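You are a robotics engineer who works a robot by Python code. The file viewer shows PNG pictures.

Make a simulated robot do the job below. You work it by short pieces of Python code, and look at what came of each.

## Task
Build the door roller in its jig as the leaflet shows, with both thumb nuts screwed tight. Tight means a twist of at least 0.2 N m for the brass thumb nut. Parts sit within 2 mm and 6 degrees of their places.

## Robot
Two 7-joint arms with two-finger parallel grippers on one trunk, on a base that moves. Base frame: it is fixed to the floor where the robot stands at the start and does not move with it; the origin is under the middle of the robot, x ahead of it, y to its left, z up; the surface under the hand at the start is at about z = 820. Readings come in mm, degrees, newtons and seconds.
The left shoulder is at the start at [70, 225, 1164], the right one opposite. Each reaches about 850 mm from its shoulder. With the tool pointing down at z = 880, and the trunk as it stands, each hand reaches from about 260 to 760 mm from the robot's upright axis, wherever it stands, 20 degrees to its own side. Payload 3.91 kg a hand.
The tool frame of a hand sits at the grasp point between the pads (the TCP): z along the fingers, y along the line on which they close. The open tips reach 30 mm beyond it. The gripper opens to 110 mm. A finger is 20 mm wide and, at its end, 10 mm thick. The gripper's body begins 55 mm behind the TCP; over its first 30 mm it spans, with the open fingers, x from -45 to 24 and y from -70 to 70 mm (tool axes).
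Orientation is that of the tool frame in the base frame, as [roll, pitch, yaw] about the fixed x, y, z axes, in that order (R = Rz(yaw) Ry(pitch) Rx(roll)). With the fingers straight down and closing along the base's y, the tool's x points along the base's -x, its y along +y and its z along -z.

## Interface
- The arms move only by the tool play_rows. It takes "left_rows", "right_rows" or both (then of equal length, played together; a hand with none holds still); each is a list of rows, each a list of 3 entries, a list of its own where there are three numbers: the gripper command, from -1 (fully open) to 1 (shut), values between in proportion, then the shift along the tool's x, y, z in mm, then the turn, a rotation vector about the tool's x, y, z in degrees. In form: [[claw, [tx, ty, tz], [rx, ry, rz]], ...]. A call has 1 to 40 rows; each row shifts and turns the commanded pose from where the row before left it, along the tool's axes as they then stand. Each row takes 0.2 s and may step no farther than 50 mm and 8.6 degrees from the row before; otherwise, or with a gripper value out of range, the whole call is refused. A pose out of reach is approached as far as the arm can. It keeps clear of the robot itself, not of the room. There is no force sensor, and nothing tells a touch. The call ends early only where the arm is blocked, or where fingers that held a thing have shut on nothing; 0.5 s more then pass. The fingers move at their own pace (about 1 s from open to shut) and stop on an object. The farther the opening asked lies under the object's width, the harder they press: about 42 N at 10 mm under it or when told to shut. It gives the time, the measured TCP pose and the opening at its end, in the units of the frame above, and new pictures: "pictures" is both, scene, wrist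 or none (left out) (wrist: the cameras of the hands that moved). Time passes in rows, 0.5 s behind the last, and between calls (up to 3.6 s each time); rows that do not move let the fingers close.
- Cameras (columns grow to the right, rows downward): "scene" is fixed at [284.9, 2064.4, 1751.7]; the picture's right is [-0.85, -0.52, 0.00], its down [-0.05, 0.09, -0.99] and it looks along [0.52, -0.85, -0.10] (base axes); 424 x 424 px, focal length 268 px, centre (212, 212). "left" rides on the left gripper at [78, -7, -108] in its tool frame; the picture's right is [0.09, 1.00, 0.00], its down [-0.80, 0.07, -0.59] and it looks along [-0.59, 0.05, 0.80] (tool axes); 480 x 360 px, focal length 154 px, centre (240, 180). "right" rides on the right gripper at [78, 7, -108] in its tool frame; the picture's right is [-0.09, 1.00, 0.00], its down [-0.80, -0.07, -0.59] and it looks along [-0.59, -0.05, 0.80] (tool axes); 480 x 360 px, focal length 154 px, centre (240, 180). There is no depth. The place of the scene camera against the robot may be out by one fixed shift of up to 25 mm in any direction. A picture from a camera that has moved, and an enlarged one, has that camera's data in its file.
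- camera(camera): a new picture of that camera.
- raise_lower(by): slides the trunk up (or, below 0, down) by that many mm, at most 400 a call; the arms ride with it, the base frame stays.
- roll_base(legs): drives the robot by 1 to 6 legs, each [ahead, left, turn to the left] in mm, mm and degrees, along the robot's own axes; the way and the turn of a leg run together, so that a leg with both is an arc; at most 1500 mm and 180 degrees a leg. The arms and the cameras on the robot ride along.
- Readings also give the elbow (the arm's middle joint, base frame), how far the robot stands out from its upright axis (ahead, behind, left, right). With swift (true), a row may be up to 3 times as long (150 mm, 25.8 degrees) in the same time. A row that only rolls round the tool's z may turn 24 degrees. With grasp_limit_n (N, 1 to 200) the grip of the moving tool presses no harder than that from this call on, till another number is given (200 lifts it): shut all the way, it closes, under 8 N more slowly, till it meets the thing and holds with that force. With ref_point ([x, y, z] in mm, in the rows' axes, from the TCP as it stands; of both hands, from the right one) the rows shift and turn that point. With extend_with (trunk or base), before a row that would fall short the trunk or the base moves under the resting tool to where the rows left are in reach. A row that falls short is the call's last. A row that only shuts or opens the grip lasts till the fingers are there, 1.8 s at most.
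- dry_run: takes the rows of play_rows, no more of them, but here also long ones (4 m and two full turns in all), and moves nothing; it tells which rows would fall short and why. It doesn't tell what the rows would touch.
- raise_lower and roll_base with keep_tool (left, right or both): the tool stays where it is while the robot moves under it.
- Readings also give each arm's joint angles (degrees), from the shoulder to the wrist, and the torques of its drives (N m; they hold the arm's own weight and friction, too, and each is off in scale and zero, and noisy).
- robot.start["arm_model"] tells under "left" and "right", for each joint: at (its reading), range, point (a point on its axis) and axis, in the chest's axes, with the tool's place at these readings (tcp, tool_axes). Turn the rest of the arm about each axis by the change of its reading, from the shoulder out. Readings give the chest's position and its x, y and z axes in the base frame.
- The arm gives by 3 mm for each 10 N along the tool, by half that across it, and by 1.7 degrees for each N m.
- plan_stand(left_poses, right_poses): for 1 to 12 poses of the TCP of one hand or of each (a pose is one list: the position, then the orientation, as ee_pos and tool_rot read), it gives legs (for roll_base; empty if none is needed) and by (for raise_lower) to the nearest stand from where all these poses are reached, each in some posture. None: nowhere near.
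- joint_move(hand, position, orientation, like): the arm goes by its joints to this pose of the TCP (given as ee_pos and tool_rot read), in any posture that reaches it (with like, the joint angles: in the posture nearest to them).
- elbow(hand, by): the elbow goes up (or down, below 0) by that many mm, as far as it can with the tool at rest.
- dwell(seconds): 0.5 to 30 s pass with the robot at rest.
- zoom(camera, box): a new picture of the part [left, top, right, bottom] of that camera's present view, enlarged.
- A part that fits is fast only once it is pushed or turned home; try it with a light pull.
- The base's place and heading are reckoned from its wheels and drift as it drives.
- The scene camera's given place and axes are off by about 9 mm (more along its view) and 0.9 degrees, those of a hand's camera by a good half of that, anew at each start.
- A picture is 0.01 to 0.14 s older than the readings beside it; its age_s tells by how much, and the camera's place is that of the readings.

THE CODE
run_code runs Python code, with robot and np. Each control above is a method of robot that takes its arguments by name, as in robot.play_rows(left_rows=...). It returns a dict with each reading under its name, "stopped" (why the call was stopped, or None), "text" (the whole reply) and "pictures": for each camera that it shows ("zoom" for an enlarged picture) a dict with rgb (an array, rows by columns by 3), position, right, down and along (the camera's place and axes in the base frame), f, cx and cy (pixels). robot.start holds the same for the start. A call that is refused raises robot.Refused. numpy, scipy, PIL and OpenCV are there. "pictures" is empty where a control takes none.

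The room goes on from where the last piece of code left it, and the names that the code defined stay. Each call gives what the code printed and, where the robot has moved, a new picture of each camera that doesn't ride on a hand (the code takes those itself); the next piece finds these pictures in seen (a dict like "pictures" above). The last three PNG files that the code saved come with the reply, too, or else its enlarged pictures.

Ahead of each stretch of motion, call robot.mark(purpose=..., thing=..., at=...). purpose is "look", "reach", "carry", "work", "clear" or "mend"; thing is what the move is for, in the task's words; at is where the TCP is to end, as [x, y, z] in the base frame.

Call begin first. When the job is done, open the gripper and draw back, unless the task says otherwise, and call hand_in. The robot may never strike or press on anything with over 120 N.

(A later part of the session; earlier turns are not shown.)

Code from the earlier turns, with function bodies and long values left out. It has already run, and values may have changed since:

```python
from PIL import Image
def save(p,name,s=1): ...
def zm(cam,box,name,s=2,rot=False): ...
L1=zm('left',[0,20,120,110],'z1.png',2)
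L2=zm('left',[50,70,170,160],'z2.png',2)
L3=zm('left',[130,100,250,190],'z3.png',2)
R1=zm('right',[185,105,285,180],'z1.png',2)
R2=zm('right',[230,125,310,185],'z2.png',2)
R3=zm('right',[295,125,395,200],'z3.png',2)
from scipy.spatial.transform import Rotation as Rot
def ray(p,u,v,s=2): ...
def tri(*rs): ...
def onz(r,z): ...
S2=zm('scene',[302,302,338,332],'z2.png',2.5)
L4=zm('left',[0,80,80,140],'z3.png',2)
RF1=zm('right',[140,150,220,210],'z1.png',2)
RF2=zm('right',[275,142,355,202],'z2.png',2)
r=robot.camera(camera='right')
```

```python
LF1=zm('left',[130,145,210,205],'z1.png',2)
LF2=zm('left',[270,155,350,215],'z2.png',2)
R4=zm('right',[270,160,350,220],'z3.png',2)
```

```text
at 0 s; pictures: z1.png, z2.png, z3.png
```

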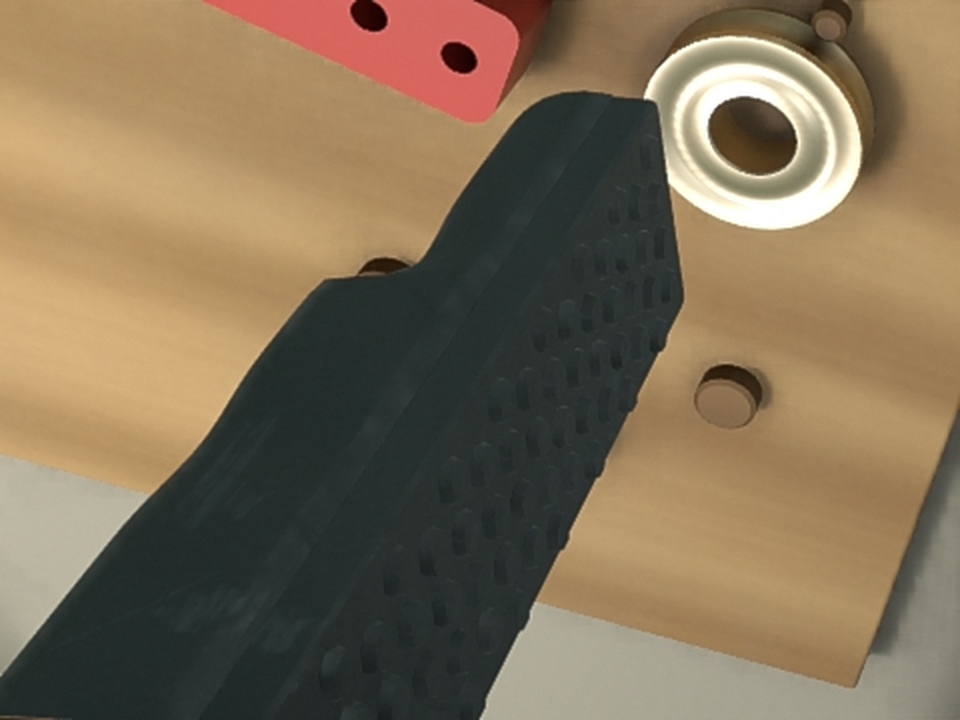

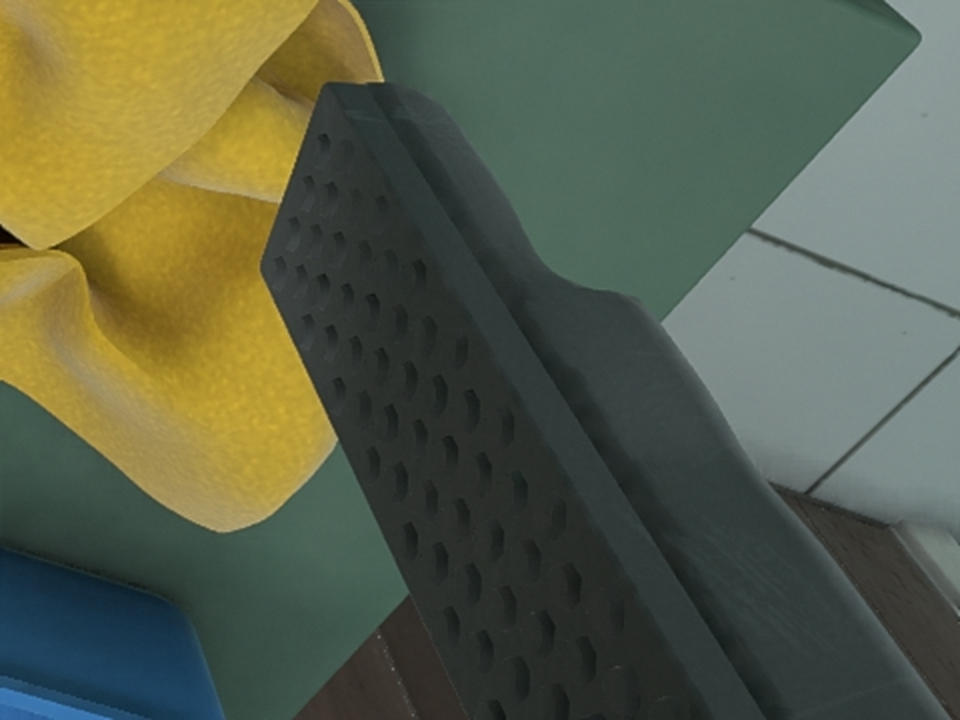

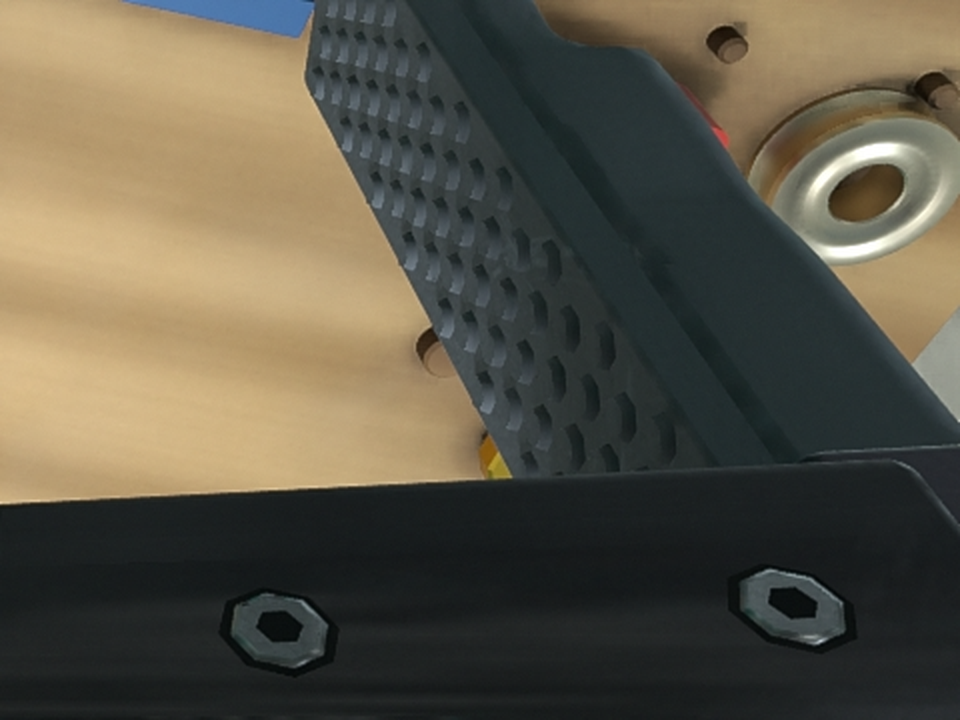

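```python
from scipy.optimize import least_squares
def orth(M):
    U,_,V=np.linalg.svd(M); return U@V
def camR(p): return orth(np.array([p['right'],p['down'],p['along']]).T)
NOM={}
for h,P in (('left',L2),('right',R2)):
    Rt=Rot.from_euler('xyz',robot.start[h+'_tool_rot'],degrees=True).as_matrix()
    NOM[h]=(Rt.T@(P['position']-np.array(robot.start[h+'_ee_pos'])),Rt.T@camR(P))
def nrm(p,u,v,s=2): return np.array([(u/s-p['cx'])/p['f'],(v/s-p['cy'])/p['f']])
TIP={'right':[nrm(RF1,627,99),nrm(RF1,679,277),nrm(RF2,273,105),nrm(RF2,245,300)],
     'left':[nrm(LF1,656,99),nrm(LF1,684,300),nrm(LF2,325,82),nrm(LF2,260,268)]}
for h in TIP:
    def res(x):
        w=x[6]
        X=np.array([[w,-55,30],[-w,-55,30],[w,55,30],[-w,55,30]])
        R=NOM[h][1]@Rot.from_rotvec(np.radians(x[3:6])).as_matrix()
        c=(X-x[:3])@R
        return np.r_[((c[:,:2]/c[:,2:]-np.array(TIP[h]))*925).ravel(),x[3:6]/0.4]
    s=least_squares(res,np.r_[NOM[h][0],0,0,0,10]); print(h,s.x,s.fun,NOM[h][0])
# rough map
zb=838
for n,r,z in [('wheel1',ray(R1,373,188),853),('washer1',ray(R1,394,674),850),('washer2',ray(R1,197,636),850),('cov h1',ray(R1,140,413),842),('cov h2',ray(R1,427,507),842),
   ('studB',ray(L2,527,379),876),('hang big',ray(L3,131,316),860),('hang 1',ray(L3,246,370),860),('hang 2',ray(L3,306,398),860),('nut2 edge',ray(R4,481,460),845),('peg',ray(LF1,725,403),842),('peg2',ray(R4,440,360),842)]:
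    print(n,onz(r,z))
for n,(u,v) in dict(nut2=(165,114),nut1=(744,460),wheel2=(474,285),peg=(177,215),peg2=(328,128)).items(): print(n,onz(ray(S2,u,v,2.5),848 if 'peg' not in n else 842))
```

```text
right [  83.74    2.83 -114.71    0.05   -0.04   -0.59    9.6 ] [-0.41 -0.32  0.46  0.71  0.4   0.48 -0.45 -0.86  0.14 -0.11 -1.48] [  78.89    7.6  -108.76]
left [  80.75   -8.47 -103.92    0.     -0.      0.07    9.5 ] [ 0.03  0.09 -0.04 -0.12  0.07 -0.08 -0.07  0.11  0.   -0.    0.18] [  77.7   -4.5 -108.9]
wheel1 [ 430.81 -219.56  853.  ]
washer1 [ 571.79 -234.98  850.  ]
washer2 [ 553.48 -289.92  850.  ]
cov h1 [ 487.08 -291.99  842.  ]
cov h2 [ 521.92 -219.13  842.  ]
studB [517.25 -35.39 876.  ]
hang big [564.61   1.17 860.  ]
hang 1 [578.04  29.04 860.  ]
hang 2 [585.3   44.22 860.  ]
nut2 edge [688.76  20.82 845.  ]
peg [676.75  80.3  842.  ]
peg2 [654.78   5.47 842.  ]
nut2 [683.24   3.22 848.  ]
nut1 [526.15 124.81 848.  ]
wheel2 [597.07  63.24 848.  ]
peg [670.66  48.41 842.  ]
peg2 [647.85 -23.92 842.  ]
at 0 s; pictures: none, as the robot has not moved
```

```python
from scipy.ndimage import map_coordinates, gaussian_filter1d
from PIL import ImageDraw
CAL={'right':np.array([83.74,2.83,-114.71,0.05,-0.04,-0.59]),'left':np.array([80.75,-8.47,-103.92,0,0,0.07])}
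for p in (L1,L2,L3,L4,LF1,LF2): p['h']='left'; p['view']='L0'
for p in (R1,R2,R3,R4,RF1,RF2): p['h']='right'; p['view']='R0'
def toolpose(p):
    t,R=NOM[p['h']]; Rt=camR(p)@R.T
    return np.array(p['position'])-Rt@t,Rt
VC={}
def cam(p,frame='base'):
    h=p['h']; c=CAL[h]; Rc=NOM[h][1]@Rot.from_rotvec(np.radians(c[3:6])).as_matrix()
    if frame=='tool': return c[:3],Rc
    t,Rt=toolpose(p)
    return t+Rt@c[:3],Rt@Rc
def proj(p,X,frame='base'):
    o,R=cam(p,frame); c=(np.asarray(X,float)-o)@R
    return c[...,:2]/c[...,2:]*p['f']+np.array([p['cx'],p['cy']])
def cray(p,u,v,s=2,frame='base'):
    o,R=cam(p,frame); d=R@np.r_[nrm(p,u,v,s),1]; return o,d/np.linalg.norm(d)
def samp(p,uv,order=1):
    im=p['rgb'].astype(float)
    return np.stack([map_coordinates(im[...,k],[uv[...,1]-.5,uv[...,0]-.5],order=order,cval=0) for k in range(3)],-1)
def ortho(p,c,half,n=480,frame='base',gam=1.0,circles=(),grid=5):
    # columns: +y to the right ; rows: +x downward (base) ; tool frame: -x downward
    a=(np.arange(n)+.5)/n*2*half-half; sg=1 if frame=='base' else -1
    X=np.stack([c[0]+sg*a[:,None]+0*a[None,:],c[1]+a[None,:]+0*a[:,None],np.full((n,n),c[2])],-1)
    im=np.clip(samp(p,proj(p,X,frame),3),0,255); im=255*(im/255)**gam
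    im=Image.fromarray(im.astype('uint8')); d=ImageDraw.Draw(im); k=n/2/half
    for g in np.arange(-(half//grid)*grid,half+.1,grid):
        q=n/2+g*k; L=12 if g==0 else 6
        d.line([(q,0),(q,L)],fill='cyan'); d.line([(0,q),(L,q)],fill='cyan')
    for (x,y,r) in circles:
        for t in np.arange(0,360,10):
            u=n/2+(y-c[1]+r*np.sin(np.radians(t)))*k; v=n/2+sg*(x-c[0]+r*np.cos(np.radians(t)))*k
            d.ellipse([u-1.5,v-1.5,u+.5,v+.5],fill=(0,255,0))
    return im
def fitc(p,c,r,w=1.5,pol=0,ang=(0,360),frame='base',fixr=False,it=3,gam=0.6):
    c=np.array(c,float); th=np.radians(np.concatenate([np.arange(a,b,4) for a,b in np.reshape(ang,(-1,2))]))
    D=np.stack([np.cos(th),np.sin(th),0*th],-1)
    for i in range(it):
        s=np.linspace(max(r-w,0.2),r+w,61); X=c+D[:,None,:]*s[None,:,None]
        I=samp(p,proj(p,X,frame))
        G=gaussian_filter1d(I,max(0.12/(s[1]-s[0]),1),axis=1,order=1,mode='nearest')
        g=np.linalg.norm(G,axis=-1) if pol==0 else pol*G.sum(-1)
        k=g.argmax(1); E=X[np.arange(len(th)),k][:,:2]
        f=lambda x:np.linalg.norm(E-x[:2],axis=1)-(r if fixr else x[2])
        so=least_squares(f,np.r_[c[:2],r],loss='cauchy',f_scale=max(w/6,0.12))
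        c[:2]=so.x[:2]; r=r if fixr else so.x[2]; w=max(w*0.55,0.5)
    return c,r,float(np.median(np.abs(so.fun)))
def sheet(ims,name,cols=3):
    w,h=ims[0].size; rows=(len(ims)+cols-1)//cols
    S=Image.new('RGB',(w*min(cols,len(ims)),h*rows))
    for i,m in enumerate(ims): S.paste(m,(i%cols*w,i//cols*h))
    S.save(name)
T=lambda a,b:tri(cray(*a),cray(*b))
pts=dict(studA=((L2,108,230),(R2,494,298)),pin1=((L2,394,283),(R2,668,290)),pin2=((L2,402,351),(R2,638,361)),bush2=((L2,120,630),(R2,146,703)),bush1=((L1,210,301),(R1,626,202)),nut1=((L3,698,231),(R3,758,261)),wheel2=((LF1,753,135),(RF2,807,409)),lab1=((L3,349,63),(R3,419,155)),lab2=((L3,770,171),(R3,818,188)),jig1=((L2,198,94),(R2,487,118)),jig2=((L2,633,481),(R2,779,456)),covB=((L4,402,340),(R1,427,507)),wash1=((L4,455,641),(R1,394,674)),wash2=((L4,35,513),(R1,197,636)))
for k,v in pts.items(): print(k,T(*v))
sheet([ortho(R2,[505,-78,841],75,600,grid=10),ortho(L2,[505,-78,841],75,600,grid=10)],'a.png')
sheet([ortho(R1,[490,-230,841],100,600,grid=10),ortho(L3,[570,70,855],100,600,grid=10)],'b.png')
```

```text
studA (array([ 489.37, -118.71,  872.49]), [0.77, 0.77])
pin1 (array([500.9 , -78.14, 850.68]), [0.88, 0.88])
pin2 (array([517.09, -83.14, 850.88]), [0.99, 0.99])
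bush2 (array([ 602.46, -196.88,  851.59]), [0.94, 0.94])
bush1 (array([ 435.36, -165.88,  850.94]), [0.94, 0.94])
nut1 (array([528.03, 150.66, 848.49]), [1.03, 1.03])
wheel2 (array([598.8 ,  92.19, 848.77]), [1.2, 1.2])
lab1 (array([496.65,  59.56, 834.98]), [0.82, 0.82])
lab2 (array([514.1 , 168.65, 836.04]), [0.83, 0.83])
jig1 (array([ 465.62, -115.73,  837.69]), [0.5, 0.5])
jig2 (array([551.  , -45.13, 838.41]), [1.1, 1.1])
covB (array([ 521.78, -225.98,  836.89]), [0.86, 0.86])
wash1 (array([ 572.61, -241.68,  845.74]), [1.04, 1.04])
wash2 (array([ 554.27, -298.23,  846.33]), [0.93, 0.93])
at 0 s; pictures: a.png, b.png
```

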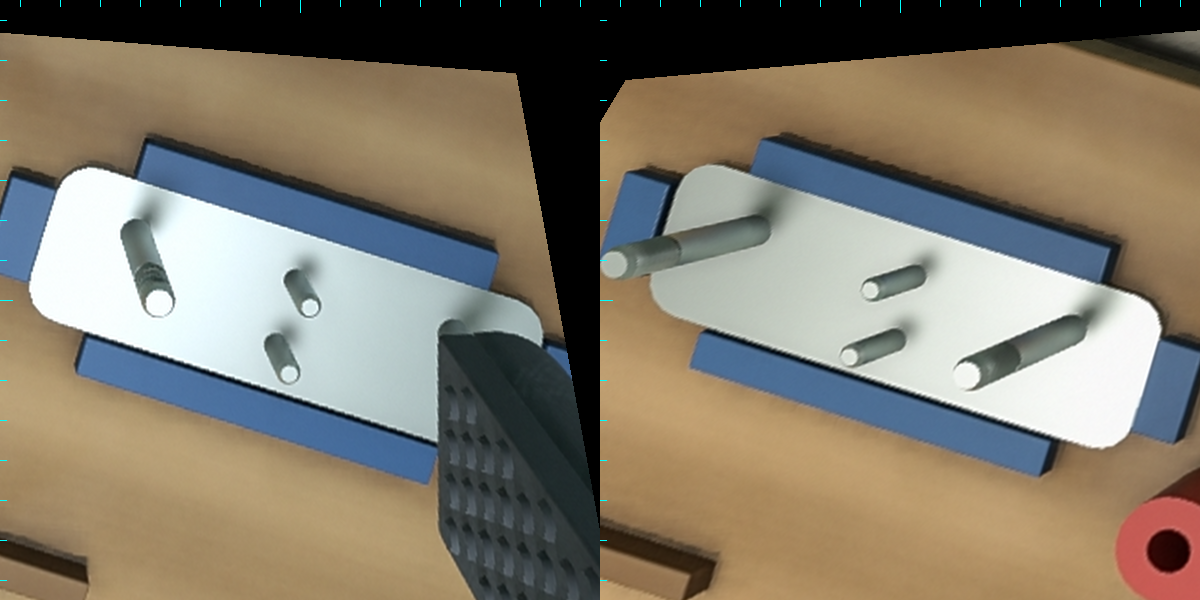

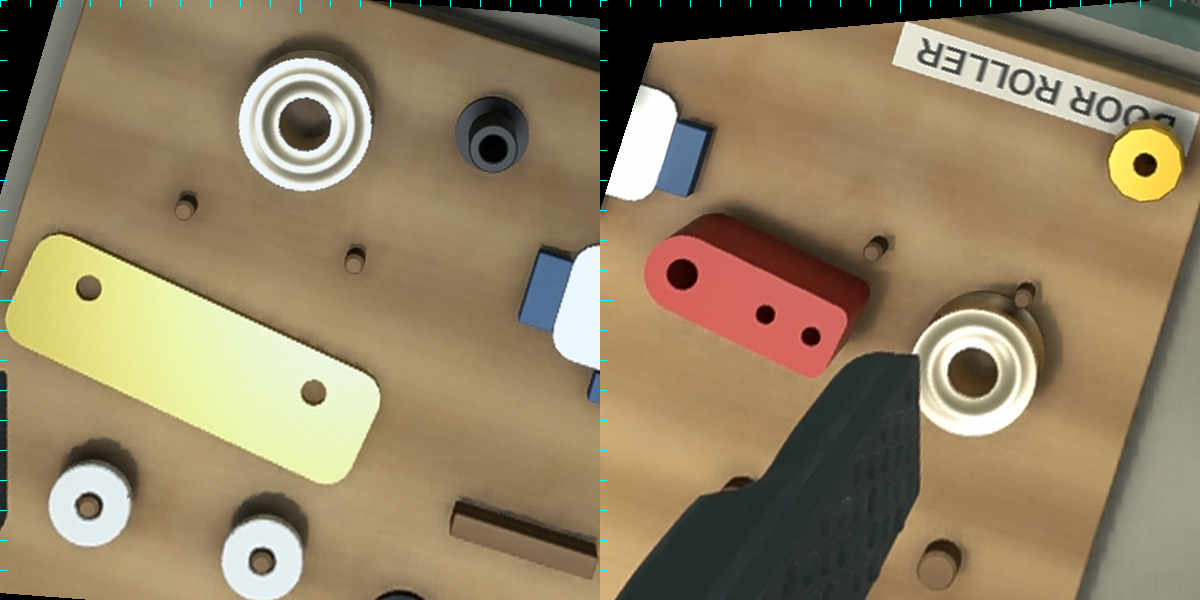

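```python
from scipy.spatial.transform import Slerp
ST=dict(robot.start)
def Rpsi(psi): return Rot.from_euler('xyz',[180,0,180+psi],degrees=True)
def meas(h): return np.array(ST[h+'_ee_pos'],float),Rot.from_euler('xyz',ST[h+'_tool_rot'],degrees=True)
CMD={h:meas(h) for h in ('left','right')}
PSI={'left':0.,'right':0.}
CLAW={'left':-1.,'right':-1.}
cl=lambda w: float(np.clip(1-w/55,-1,1))
def rows_from(p0,R0,poses,claws):
    rows=[]
    for (p,R),c in zip(poses,claws):
        rows.append([float(c),[float(x) for x in R0.inv().apply(p-p0)],[float(x) for x in np.degrees((R0.inv()*R).as_rotvec())]]); p0,R0=p,R
    return rows
def path(h,wps,psi=None,vmax=42,wmax=8,blend=20,nmin=2,turn=(0,1),start=None):
    p0,R0=start or CMD[h]; psi0=PSI[h]; psi=psi0 if psi is None else psi
    W=[p0]+[np.array(w,float) for w in wps]; Q=[W[0]]
    for i in range(1,len(W)-1):
        a,b,c=W[i-1],W[i],W[i+1]; la,lc=np.linalg.norm(a-b),np.linalg.norm(c-b)
        A=b+(a-b)/la*min(blend,la/2); C=b+(c-b)/lc*min(blend,lc/2)
        for t in np.linspace(0,1,12): Q.append((1-t)**2*A+2*t*(1-t)*b+t*t*C)
    Q=np.array(Q+[W[-1]]); s=np.r_[0,np.cumsum(np.linalg.norm(np.diff(Q,axis=0),axis=1)+1e-9)]
    E=(Rpsi(psi0).inv()*R0).as_rotvec()
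    for n in range(nmin,200):
        t=(np.arange(n)+.5)/n; v=np.minimum(1,np.minimum(t,1-t)/0.3); f=np.cumsum(v)/v.sum()
        g=np.clip((np.arange(1,n+1)/n-turn[0])/(turn[1]-turn[0]),0,1); g=0.5*g+0.5*g*g*(3-2*g)
        if np.diff(np.r_[0,f]).max()*s[-1]<=vmax and np.diff(np.r_[0,g]).max()*abs(psi-psi0)<=wmax: break
    return [(np.array([np.interp(a*s[-1],s,Q[:,k]) for k in range(3)]),Rpsi(psi0+(psi-psi0)*b)*Rot.from_rotvec(E*(1-b))) for a,b in zip(f,g)],psi
def show(h):
    p,R=meas(h)
    print(h,'t',ST['clock'],'pos',p,'rot',ST[h+'_tool_rot'],'w',ST[h+'_width'],'| meas-cmd',p-CMD[h][0],'| q',ST[h+'_joint angles'],'tq',ST[h+'_joint torques'],'chest',ST['chest position'],'stopped',ST['stopped'])
def play(h,poses,claws,**kw):
    rows=rows_from(*CMD[h],poses,claws)
    r=robot.play_rows(**{h+'_rows':rows},**kw); ST.update(r)
    CMD[h]=poses[-1]; CLAW[h]=claws[-1]; show(h)
    if r['stopped']: print(r['text'])
    return r
def go(h,wps,psi=None,w=None,lim=None,wfrom=0,**kw):
    poses,psi=path(h,wps,psi,**kw); n=len(poses)
    claws=[CLAW[h] if (w is None or i<wfrom*n) else cl(w) for i in range(n)]
    r=play(h,poses,claws,**({'grasp_limit_n':lim} if lim else {})); PSI[h]=psi; return r
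def dry(h,L):
    poses=[(np.array(x[:3],float),Rpsi(x[3])) for x in L]
    print(robot.dry_run(**{h+'_rows':rows_from(*CMD[h],poses,[CLAW[h]]*len(poses))})['text'])
dry('right',[(435,-166,868,0),(489,-119,915,0),(489,-119,870,0),(602,-197,868,0),(513,-39,915,0),(513,-39,870,0),(431,-228,866,0),(572,-241,870,0),(554,-298,870,0),(511,-267,866,-25),(508,-81,890,-17)])
dry('left',[(599,92,866,-30),(513,-39,870,-30),(561,-2,870,-115),(550,-94,875,-17),(528,150,868,0),(513,-39,895,0),(690,32,868,0),(489,-119,895,0),(489,-119,895,-150)])
```

```text
every row is in reach
left hand would fall short: row 7, 8, 9 (row 7: joint 3 at its end (1 is at the shoulder); short by 50.0 mm and 0.0 degrees; the last pose is in reach with the trunk moved by 50.0 mm; with extend_with the robot looks for a place from which the rows are in reach)
at 0 s; pictures: scene
```

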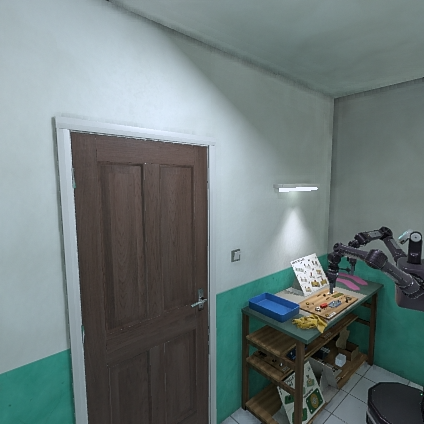

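```python
for h in ('left','right'):
    print('--',h)
    for L in ([(690,32,868,0)],[(489,-119,895,0)],[(599,92,866,0)],[(528,150,868,0)],[(561,-2,870,-115 if h=='left' else 65)],[(513,-39,895,0),(690,32,868,-40 if h=='left' else 40)]):
        print(L,end=' '); dry(h,L)
o=[180,0,180]
print(robot.plan_stand(left_poses=[[690,32,868]+o,[489,-119,895]+o,[489,-119,930]+o,[528,150,868]+o])['text'])
print(robot.plan_stand(right_poses=[[690,32,868]+o,[690,32,920]+o,[489,-119,895]+o,[528,150,868]+o,[431,-228,866]+o])['text'])
def fk(h,q):
    m=robot.start['arm_model'][h]; p=np.array(m['tcp']); R=orth(np.array(m['tool_axes']).T); e=np.array(m['point'][3])
    for i in range(6,-1,-1):
        a=np.array(m['axis'][i]); Q=Rot.from_rotvec(a/np.linalg.norm(a)*np.radians(q[i]-m['at'][i])).as_matrix(); c=np.array(m['point'][i])
        p=c+Q@(p-c); R=Q@R
        if i<3: e=c+Q@(e-c)
    C=orth(np.array(ST['chest axes']).T); c=np.array(ST['chest position'])
    return c+C@p,C@R,c+C@e
for h in ('left','right'): print(fk(h,ST[h+'_joint angles']),ST[h+'_ee_pos'])
```

```text
-- left
[(690, 32, 868, 0)] left hand would fall short: row 1 (row 1: joint 3 at its end (1 is at the shoulder); short by 55.0 mm and 0.0 degrees; another posture of the arm reaches the last pose; with extend_with the robot looks for a place from which the rows are in reach)
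[(489, -119, 895, 0)] left hand would fall short: row 1 (row 1: the arm would meet the other arm; short by 54.0 mm and 0.0 degrees; the last pose is in reach with the trunk moved by 50.0 mm; with extend_with the robot looks for a place from which the rows are in reach)
[(599, 92, 866, 0)] every row is in reach
[(528, 150, 868, 0)] every row is in reach
[(561, -2, 870, -115)] every row is in reach
[(513, -39, 895, 0), (690, 32, 868, -40)] left hand would fall short: row 2 (row 2: joint 3 at its end (1 is at the shoulder); short by 50.0 mm and 10.0 degrees; another posture of the arm reaches the last pose; with extend_with the robot looks for a place from which the rows are in reach)
-- right
[(690, 32, 868, 0)] right hand would fall short: row 1 (row 1: joint 3 at its end (1 is at the shoulder); short by 72.0 mm and 0.0 degrees; no clear posture reaches the last pose from here; it does with the base 100.0 mm ahead and 0.0 to the left; it does with the tool turned by [21.0, -21.0, 0.0] degrees about the base axes; with extend_with the robot looks for a place from which the rows are in reach)
[(489, -119, 895, 0)] every row is in reach
[(599, 92, 866, 0)] right hand would fall short: row 1 (row 1: the arm would meet the other arm; short by 46.0 mm and 0.0 degrees; no clear posture reaches the last pose from here; it does with the base 71.0 mm ahead and 71.0 to the left; it does with the tool turned by [15.0, 0.0, 0.0] degrees about the base axes; with extend_with the robot looks for a place from which the rows are in reach)
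[(528, 150, 868, 0)] right hand would fall short: row 1 (row 1: the arm would meet the other arm; short by 83.0 mm and 0.0 degrees; no clear posture reaches the last pose from here; it does with the base 71.0 mm ahead and 71.0 to the left; it does with the tool turned by [30.0, 0.0, 0.0] degrees about the base axes; with extend_with the robot looks for a place from which the rows are in reach)
[(561, -2, 870, 65)] every row is in reach
[(513, -39, 895, 0), (690, 32, 868, 40)] right hand would fall short: row 2 (row 2: the arm would meet the robot's body; short by 60.0 mm and 13.0 degrees; no clear posture reaches the last pose from here; it does with the base 100.0 mm ahead and 0.0 to the left; it does with the tool turned by [19.0, -23.0, 0.0] degrees about the base axes; with extend_with the robot looks for a place from which the rows are in reach)
legs: [[150.0, -75.0, 0.0]]
by: -200.0
legs: [[75.0, 75.0, 0.0], [0.0, 0.0, 15.0]]
by: 0.0
(array([ 492.64,  197.49, 1079.84]), array([[-1., -0.,  0.],
       [-0.,  1., -0.],
       [-0., -0., -1.]]), array([ 259.06,  377.34, 1342.83])) [495.9, 197.7, 1075.6]
(array([ 401.56, -180.1 , 1104.08]), array([[-1.,  0.,  0.],
       [ 0.,  1., -0.],
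       [-0., -0., -1.]]), array([ 210.4 , -406.38, 1359.67])) [406.3, -181.0, 1100.7]
at 0 s; pictures: scene
```

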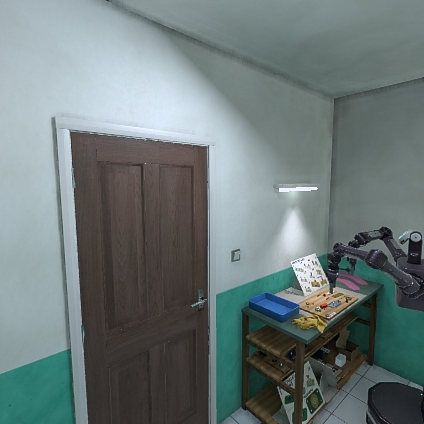

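```python
def ik(h,p,psi,off=(0,0,0),q0=None):
    m=robot.start['arm_model'][h]; lo,hi=np.array(m['range']).T; lo=lo.copy();hi=hi.copy(); lo[6]=-999;hi[6]=999
    q0=np.clip(np.array(ST[h+'_joint angles'] if q0 is None else q0),lo+.01,hi-.01); Rt=Rpsi(psi).as_matrix()
    def f(q):
        x,R,e=fk(h,q); return np.r_[x+np.array([4,0,-4])+off-p,np.degrees(Rot.from_matrix(R@Rt.T).as_rotvec())*8,(q-q0)*0.002]
    s=least_squares(f,q0,bounds=(lo,hi),max_nfev=60); return s.x,np.linalg.norm(s.fun[:6])
LP=[(690,32,868),(690,32,920),(489,-119,895),(489,-119,930),(513,-39,895),(528,150,868),(599,92,866),(550,-94,875)]
RP=[(435,-166,868),(602,-197,868),(513,-39,870),(513,-39,925),(431,-228,866),(554,-298,870)]
for off in [(0,0,0),(0,0,60),(0,0,-80),(70,0,0),(70,-20,0),(90,-25,0),(70,-20,-50),(70,-20,50)]:
    print(off,[round(ik('left',p,0,off)[1]) for p in LP],[round(ik('right',p,0,off)[1]) for p in RP],ik('left',LP[0],0,off)[0])
full=robot.camera(camera='right')['pictures']['right']; full['h']='right'
for (u,v,z) in [(527,98,250),(527,98,350),(0,66,820),(900,295,820),(297,135,0),(660,217,0)]: print(onz(cray(full,u,v),z))
p=zm('scene',[274,274,424,424],'z1.png',2)
```

```text
(0, 0, 0) [30, 30, 0, 0, 0, 0, 0, 0] [0, 0, 0, 0, 0, 0] [  93.86  -16.22 -147.     22.63  -60.21   53.03  143.01]
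(0, 0, 60) [36, 31, 0, 0, 0, 0, 0, 0] [0, 0, 0, 0, 0, 0] [  86.99  -16.27 -147.     19.72  -56.38   48.9   144.35]
(0, 0, -80) [31, 37, 0, 0, 0, 0, 0, 0] [0, 0, 0, 0, 0, 0] [ 103.33  -15.76 -147.     27.02  -64.71   58.4   141.18]
(70, 0, 0) [0, 0, 0, 0, 0, 0, 0, 0] [0, 0, 0, 0, 0, 0] [ 100.29   -6.6  -129.7    44.96  -66.11   35.54  145.6 ]
(70, -20, 0) [0, 0, 0, 0, 0, 0, 0, 0] [0, 0, 0, 0, 0, 0] [ 101.67   -3.06 -130.15   49.29  -64.54   34.78  146.15]
(90, -25, 0) [0, 0, 0, 0, 0, 0, 0, 0] [0, 0, 0, 0, 0, 0] [ 103.45    1.95 -126.77   58.82  -64.6    29.8   149.25]
(70, -20, -50) [0, 0, 0, 0, 0, 0, 0, 0] [0, 0, 0, 0, 0, 0] [ 105.94   -2.41 -126.6    49.27  -71.08   36.02  142.57]
(70, -20, 50) [0, 0, 0, 0, 0, 0, 0, 0] [0, 0, 0, 0, 0, 0] [  96.     -4.67 -132.92   45.84  -59.97   33.43  147.35]
[265.01 -67.73 250.  ]
[270.99 -79.17 350.  ]
[ 235.6  -628.11  820.  ]
[546.59 375.71 820.  ]
[ 281.1  -769.85    0.  ]
[621.04 445.21   0.  ]
at 0 s; pictures: z1.png
```

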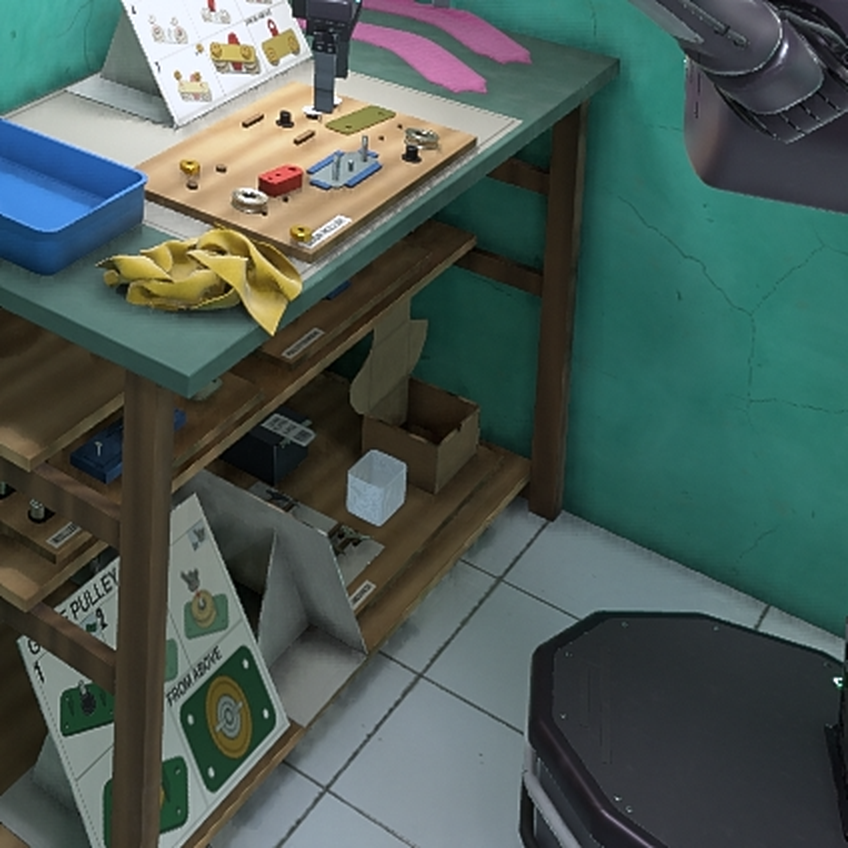

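```python
robot.mark(purpose='reach',thing='door roller parts on the bench',at=[481,-191,1101])
r=robot.roll_base(legs=[[75,-10,0]]); ST.update(r); print(r['text'])
CMD={h:meas(h) for h in ('left','right')}
VIEWN={'left':0,'right':0}
FULL={}
def look(h):
    p=robot.camera(camera=h)['pictures'][h]; VIEWN[h]+=1; p['h']=h; p['view']=h[0].upper()+str(VIEWN[h]); FULL[h]=p; return p
def snap(h,X,size=80,frame='base',n=1):
    F=FULL[h]; u,v=proj(F,X,frame); w,hh=size,size*3//4
    l=int(np.clip(round(u-w/2),0,480-w)); t=int(np.clip(round(v-hh/2),0,360-hh))
    ps=[robot.zoom(camera=h,box=[l,t,l+w,t+hh])['pictures']['zoom'] for _ in range(n)]
    p=ps[0]; p['rgb']=np.mean([q['rgb'] for q in ps],0).round().astype('uint8'); p['h']=h; p['view']=F['view']; return p
save(look('left'),'l.png',2); save(look('right'),'r.png',2)
for h in FULL: print(toolpose(FULL[h])[0],meas(h)[0])
```

```text
clock: 1.8
left_ee_pos: [568.7, 188.3, 1075.4]
left_tool_rot: [-180.0, -0.1, -179.9]
left_width: 110.2
left_joint angles: [135.6, 33.7, -121.6, 95.5, -83.9, 36.0, 143.2]
left_joint torques: [22.93, -1.93, 7.36, -5.61, 0.01, -0.02, -0.09]
left_elbow: [331.9, 368.1, 1340.4]
right_ee_pos: [478.3, -189.6, 1101.3]
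right_tool_rot: [180.0, -0.1, 180.0]
right_width: 109.8
right_joint angles: [146.6, 40.5, -118.3, 115.6, -83.9, 41.6, 156.7]
right_joint torques: [11.86, -2.54, 7.52, -5.07, -0.21, 0.02, 0.1]
right_elbow: [284.0, -415.0, 1358.8]
trunk travel left (down, up): [-659.0, 281.0]
robot x, y, heading: [76.9, -8.9, -0.1]
stands out: [548.0, 265.0, 457.0, 482.0]
chest position: [78.4, -8.9, 1163.5]
chest axes: [[1.0, 0.0015, -0.004], [-0.0015, 1.0, 0.0001], [0.004, -0.0001, 1.0]]
[ 569.14  186.88 1074.73] [ 568.7  188.3 1075.4]
[ 480.43 -189.18 1100.03] [ 478.3 -189.6 1101.3]
at 2 s; pictures: scene, l.png, r.png
```

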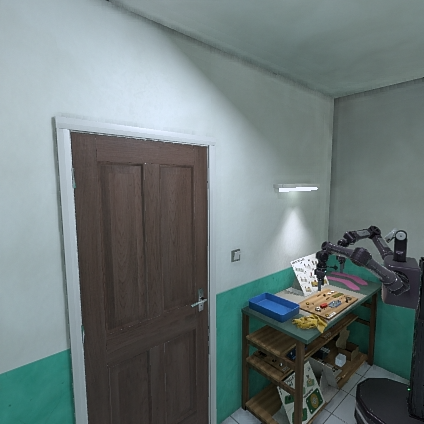

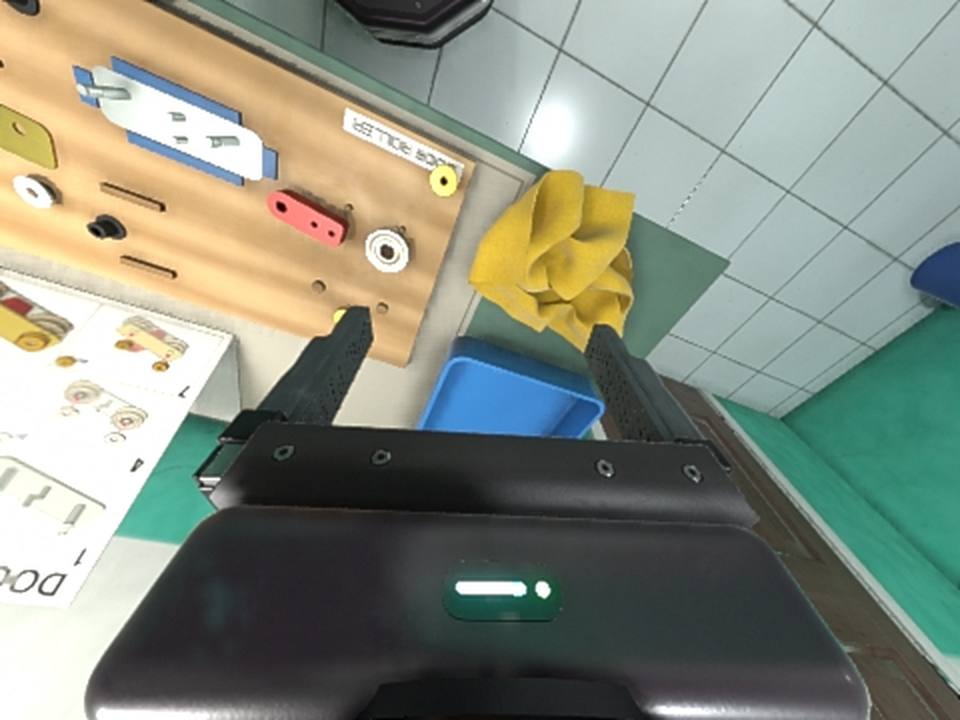

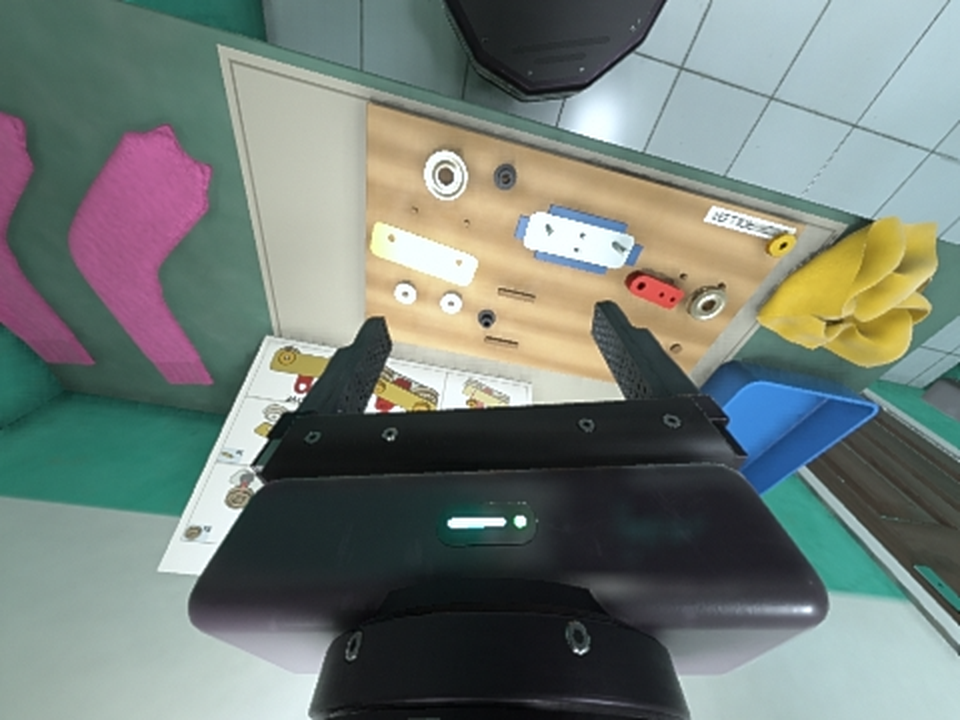

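```python
for h,s in (('left',1),('right',-1)):
    al=np.array([-0.592,0.0523*s,0.804]); ri=np.array([0.088*s,0.9961,0])
    NOM[h]=(np.array([78,-7*s,-108.]),orth(np.array([ri,np.cross(al,ri),al]).T))
for h in TIP:
    def res(x):
        w=x[6]
        X=np.array([[w,-55,30],[-w,-55,30],[w,55,30],[-w,55,30]])
        R=NOM[h][1]@Rot.from_rotvec(np.radians(x[3:6])).as_matrix()
        c=(X-x[:3])@R
        return np.r_[((c[:,:2]/c[:,2:]-np.array(TIP[h]))*925).ravel(),x[3:6]/0.4]
    s=least_squares(res,np.r_[NOM[h][0],0,0,0,10]); CAL[h]=s.x[:6]; print(h,s.x)
    t,R=toolpose(FULL[h]); CMD[h]=(t,Rot.from_matrix(R)); print(t,Rot.from_matrix(R).as_euler('xyz',degrees=True))
zm('right',[110,165,210,240],'z1.png',2,True)
zm('right',[70,220,150,280],'z2.png',2,True)
a=snap('right',[431,-228,848]); b=snap('left',[599,92,848]); c=snap('right',[599,92,848])
sheet([ortho(a,[431,-228,848],30,400,gam=1.5),ortho(b,[599,92,848],30,400,gam=1.5),ortho(c,[599,92,848],30,400)],'z3.png')
```

```text
right [  83.58    2.73 -114.81    0.05   -0.05   -0.58    9.59]
[ 479.66 -188.67 1100.89] [ 179.98   -0.08 -179.93]
left [  80.89   -8.28 -103.86    0.      0.      0.15    9.51]
[ 569.32  189.53 1075.55] [ 179.99   -0.04 -179.92]
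at 2 s; pictures: z1.png, z2.png, z3.png
```

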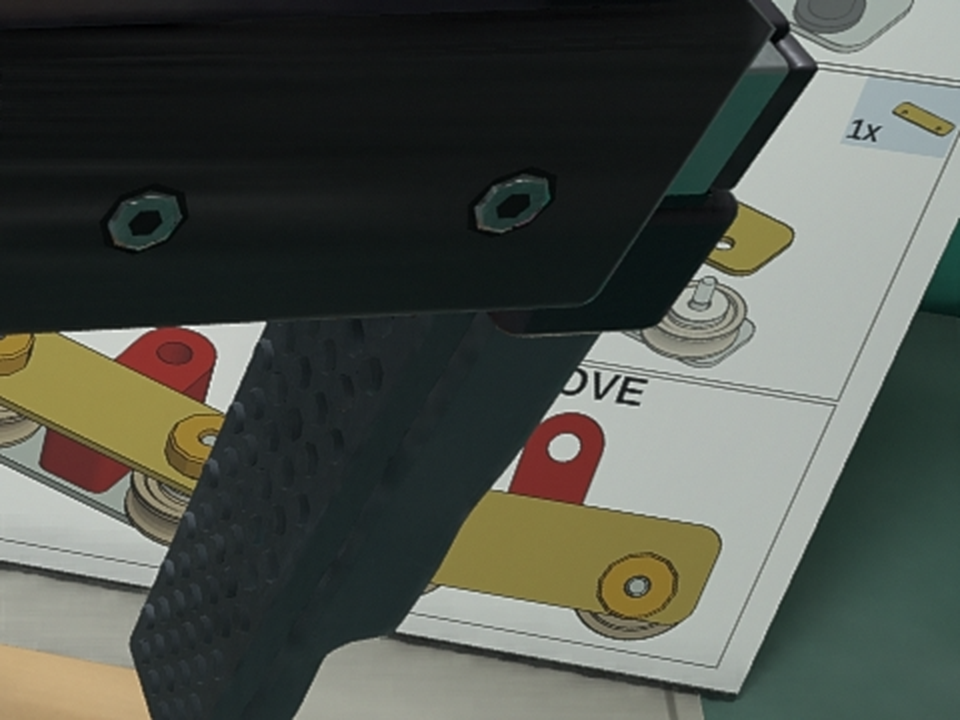

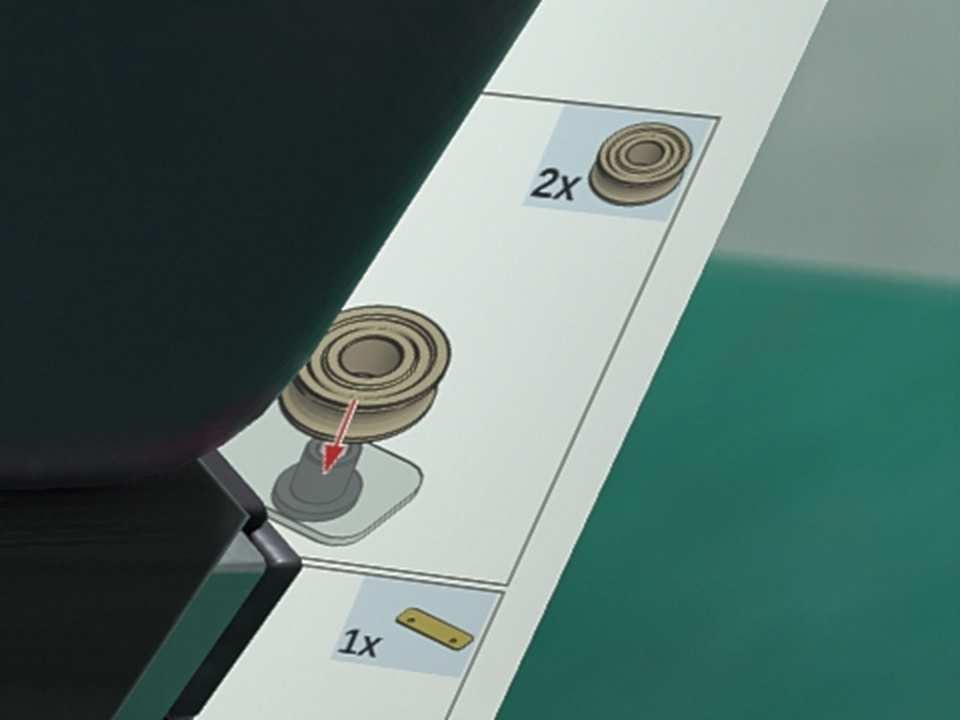

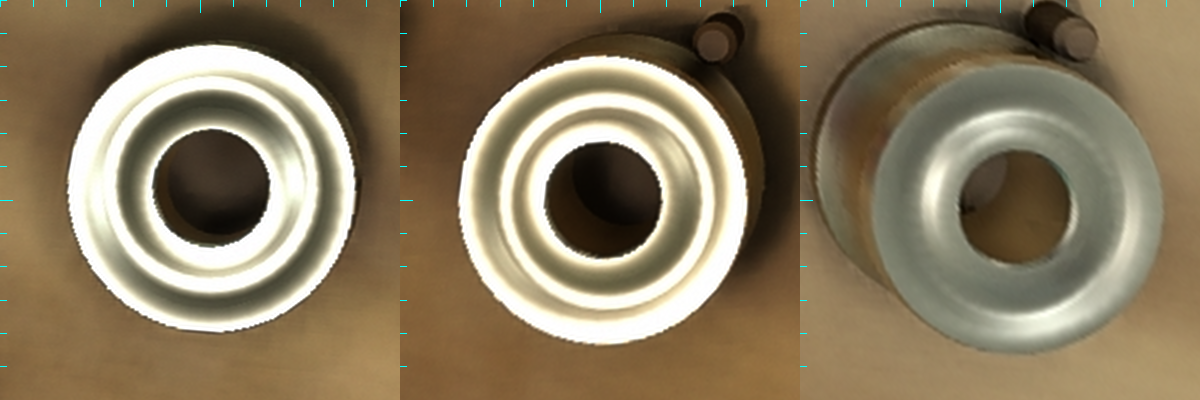

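```python
LM={ # name: [x,y,z], radius, polarity (sign of brightness change outward)
'studA':[[489,-118,872.5],3,-1],'studB':[[513,-38,872.5],3,-1],'pin1':[[500.5,-77.5,851],2,-1],'pin2':[[517,-82.5,851],2,-1],
'bush1':[[435,-165,851.5],4.7,1],'bush2':[[602,-196,851.5],4.7,1],'wheel1':[[429,-226.5,848.5],8.8,1],'wheel2':[[599,93,848.5],8.8,1],
'wash1':[[572,-241,846],13.3,-1],'wash2':[[554,-297,846],13.3,-1],'covA':[[486.5,-300,837],4.4,0],'covB':[[521.5,-225,837],4.4,0],
'hbig':[[561,-2,854],5.2,1],'h1':[[574.5,25.5,854],3.2,1],'h2':[[582,40.5,854],3.2,1],'nut1':[[528,151,848.5],3.8,1]}
OBS={}
def coarse(p,c,r,pol,rad=4,frame='base',ang=(0,360)):
    th=np.radians(np.concatenate([np.arange(a,b,10) for a,b in np.reshape(ang,(-1,2))])); D=np.stack([np.cos(th),np.sin(th),0*th],-1)
    g=np.arange(-rad,rad+.01,0.25); O=np.array([[a,b,0] for a in g for b in g])+c
    d=np.sqrt(samp(p,proj(p,O[:,None]+D*(r+.45),frame)))-np.sqrt(samp(p,proj(p,O[:,None]+D*(r-.45),frame)))
    sc=np.linalg.norm(d,axis=-1) if pol==0 else pol*d.sum(-1)
    sc=np.sign(sc)*np.sqrt(np.abs(sc))
    return O[sc.mean(1).argmax()]
PICS={}
def survey(h,names,rad=4,fn='s.png',n=1):
    ims=[]
    for k in names:
        c,r,pol=LM[k]; u,v=proj(FULL[h],c)
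        if not(4<u<476 and 4<v<356): print(k,'out'); continue
        p=snap(h,c,n=n); PICS[(p['view'],k)]=p
        c0=coarse(p,np.array(c,float),r,pol,rad); cc,rr,e=fitc(p,c0,r,0.7,pol)
        OBS[(p['view'],k)]=(dict(FULL[h],rgb=None),(proj(p,cc)-[p['cx'],p['cy']])/p['f'])
        print(p['view'],k,cc,'d',cc[:2]-np.array(c)[:2],'r %.2f e %.2f'%(rr,e))
        im=ortho(p,cc,max(rr*2,8),240,gam=0.7,circles=[(cc[0],cc[1],rr)]); ImageDraw.Draw(im).text((20,225),k); ims.append(im)
    if ims and fn: sheet(ims,fn,6)
    return ims
survey('right',list(LM),fn='a.png'); survey('left',list(LM),fn='b.png');
```

```text
R1 studA [ 489.81 -117.61  872.5 ] d [0.81 0.39] r 3.05 e 0.03
R1 studB [514.99 -37.17 872.5 ] d [1.99 0.83] r 3.01 e 0.05
R1 pin1 [501.39 -77.09 851.  ] d [0.89 0.41] r 2.04 e 0.03
R1 pin2 [517.62 -82.15 851.  ] d [0.62 0.35] r 2.02 e 0.04
R1 bush1 [ 435.95 -164.82  851.5 ] d [0.95 0.18] r 4.90 e 0.03
R1 bush2 [ 603.71 -195.97  851.5 ] d [1.71 0.03] r 4.80 e 0.07
R1 wheel1 [ 429.2  -226.25  848.5 ] d [0.2  0.25] r 8.77 e 0.05
R1 wheel2 [599.81  93.88 848.5 ] d [0.81 0.88] r 8.51 e 0.09
R1 wash1 [ 573.12 -240.52  846.  ] d [1.12 0.48] r 13.43 e 0.06
R1 wash2 [ 555.18 -297.27  846.  ] d [ 1.18 -0.27] r 13.41 e 0.05
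R1 covA [ 487.67 -300.54  837.  ] d [ 1.17 -0.54] r 4.41 e 0.03
R1 covB [ 522.7  -224.81  837.  ] d [1.2  0.19] r 4.36 e 0.05
R1 hbig [563.61  -2.06 854.  ] d [ 2.61 -0.06] r 5.36 e 0.05
R1 h1 [577.2   26.07 854.  ] d [2.7  0.57] r 3.35 e 0.03
R1 h2 [584.66  41.51 854.  ] d [2.66 1.01] r 3.35 e 0.05
R1 nut1 [528.54 152.25 848.5 ] d [0.54 1.25] r 4.19 e 0.05
L1 studA [ 489.05 -117.99  872.5 ] d [0.05 0.01] r 3.01 e 0.02
L1 studB [514.26 -37.83 872.5 ] d [1.26 0.17] r 3.00 e 0.03
L1 pin1 [500.67 -77.25 851.  ] d [0.17 0.25] r 2.00 e 0.02
L1 pin2 [516.82 -82.34 851.  ] d [-0.18  0.16] r 2.00 e 0.03
bush1 out
L1 bush2 [ 602.33 -196.57  851.5 ] d [ 0.33 -0.57] r 4.35 e 0.06
wheel1 out
L1 wheel2 [598.88  92.6  848.5 ] d [-0.12 -0.4 ] r 8.77 e 0.05
L1 wash1 [ 572.31 -240.79  846.  ] d [0.31 0.21] r 13.50 e 0.07
wash2 out
covA out
L1 covB [ 521.69 -225.47  837.  ] d [ 0.19 -0.47] r 4.50 e 0.03
L1 hbig [562.65  -2.98 854.  ] d [ 1.65 -0.98] r 5.30 e 0.03
L1 h1 [576.13  24.82 854.  ] d [ 1.63 -0.68] r 3.33 e 0.05
L1 h2 [583.5   40.07 854.  ] d [ 1.5  -0.43] r 3.32 e 0.03
L1 nut1 [528.2  151.27 848.5 ] d [0.2  0.27] r 4.12 e 0.05
at 2 s; pictures: a.png, b.png
```

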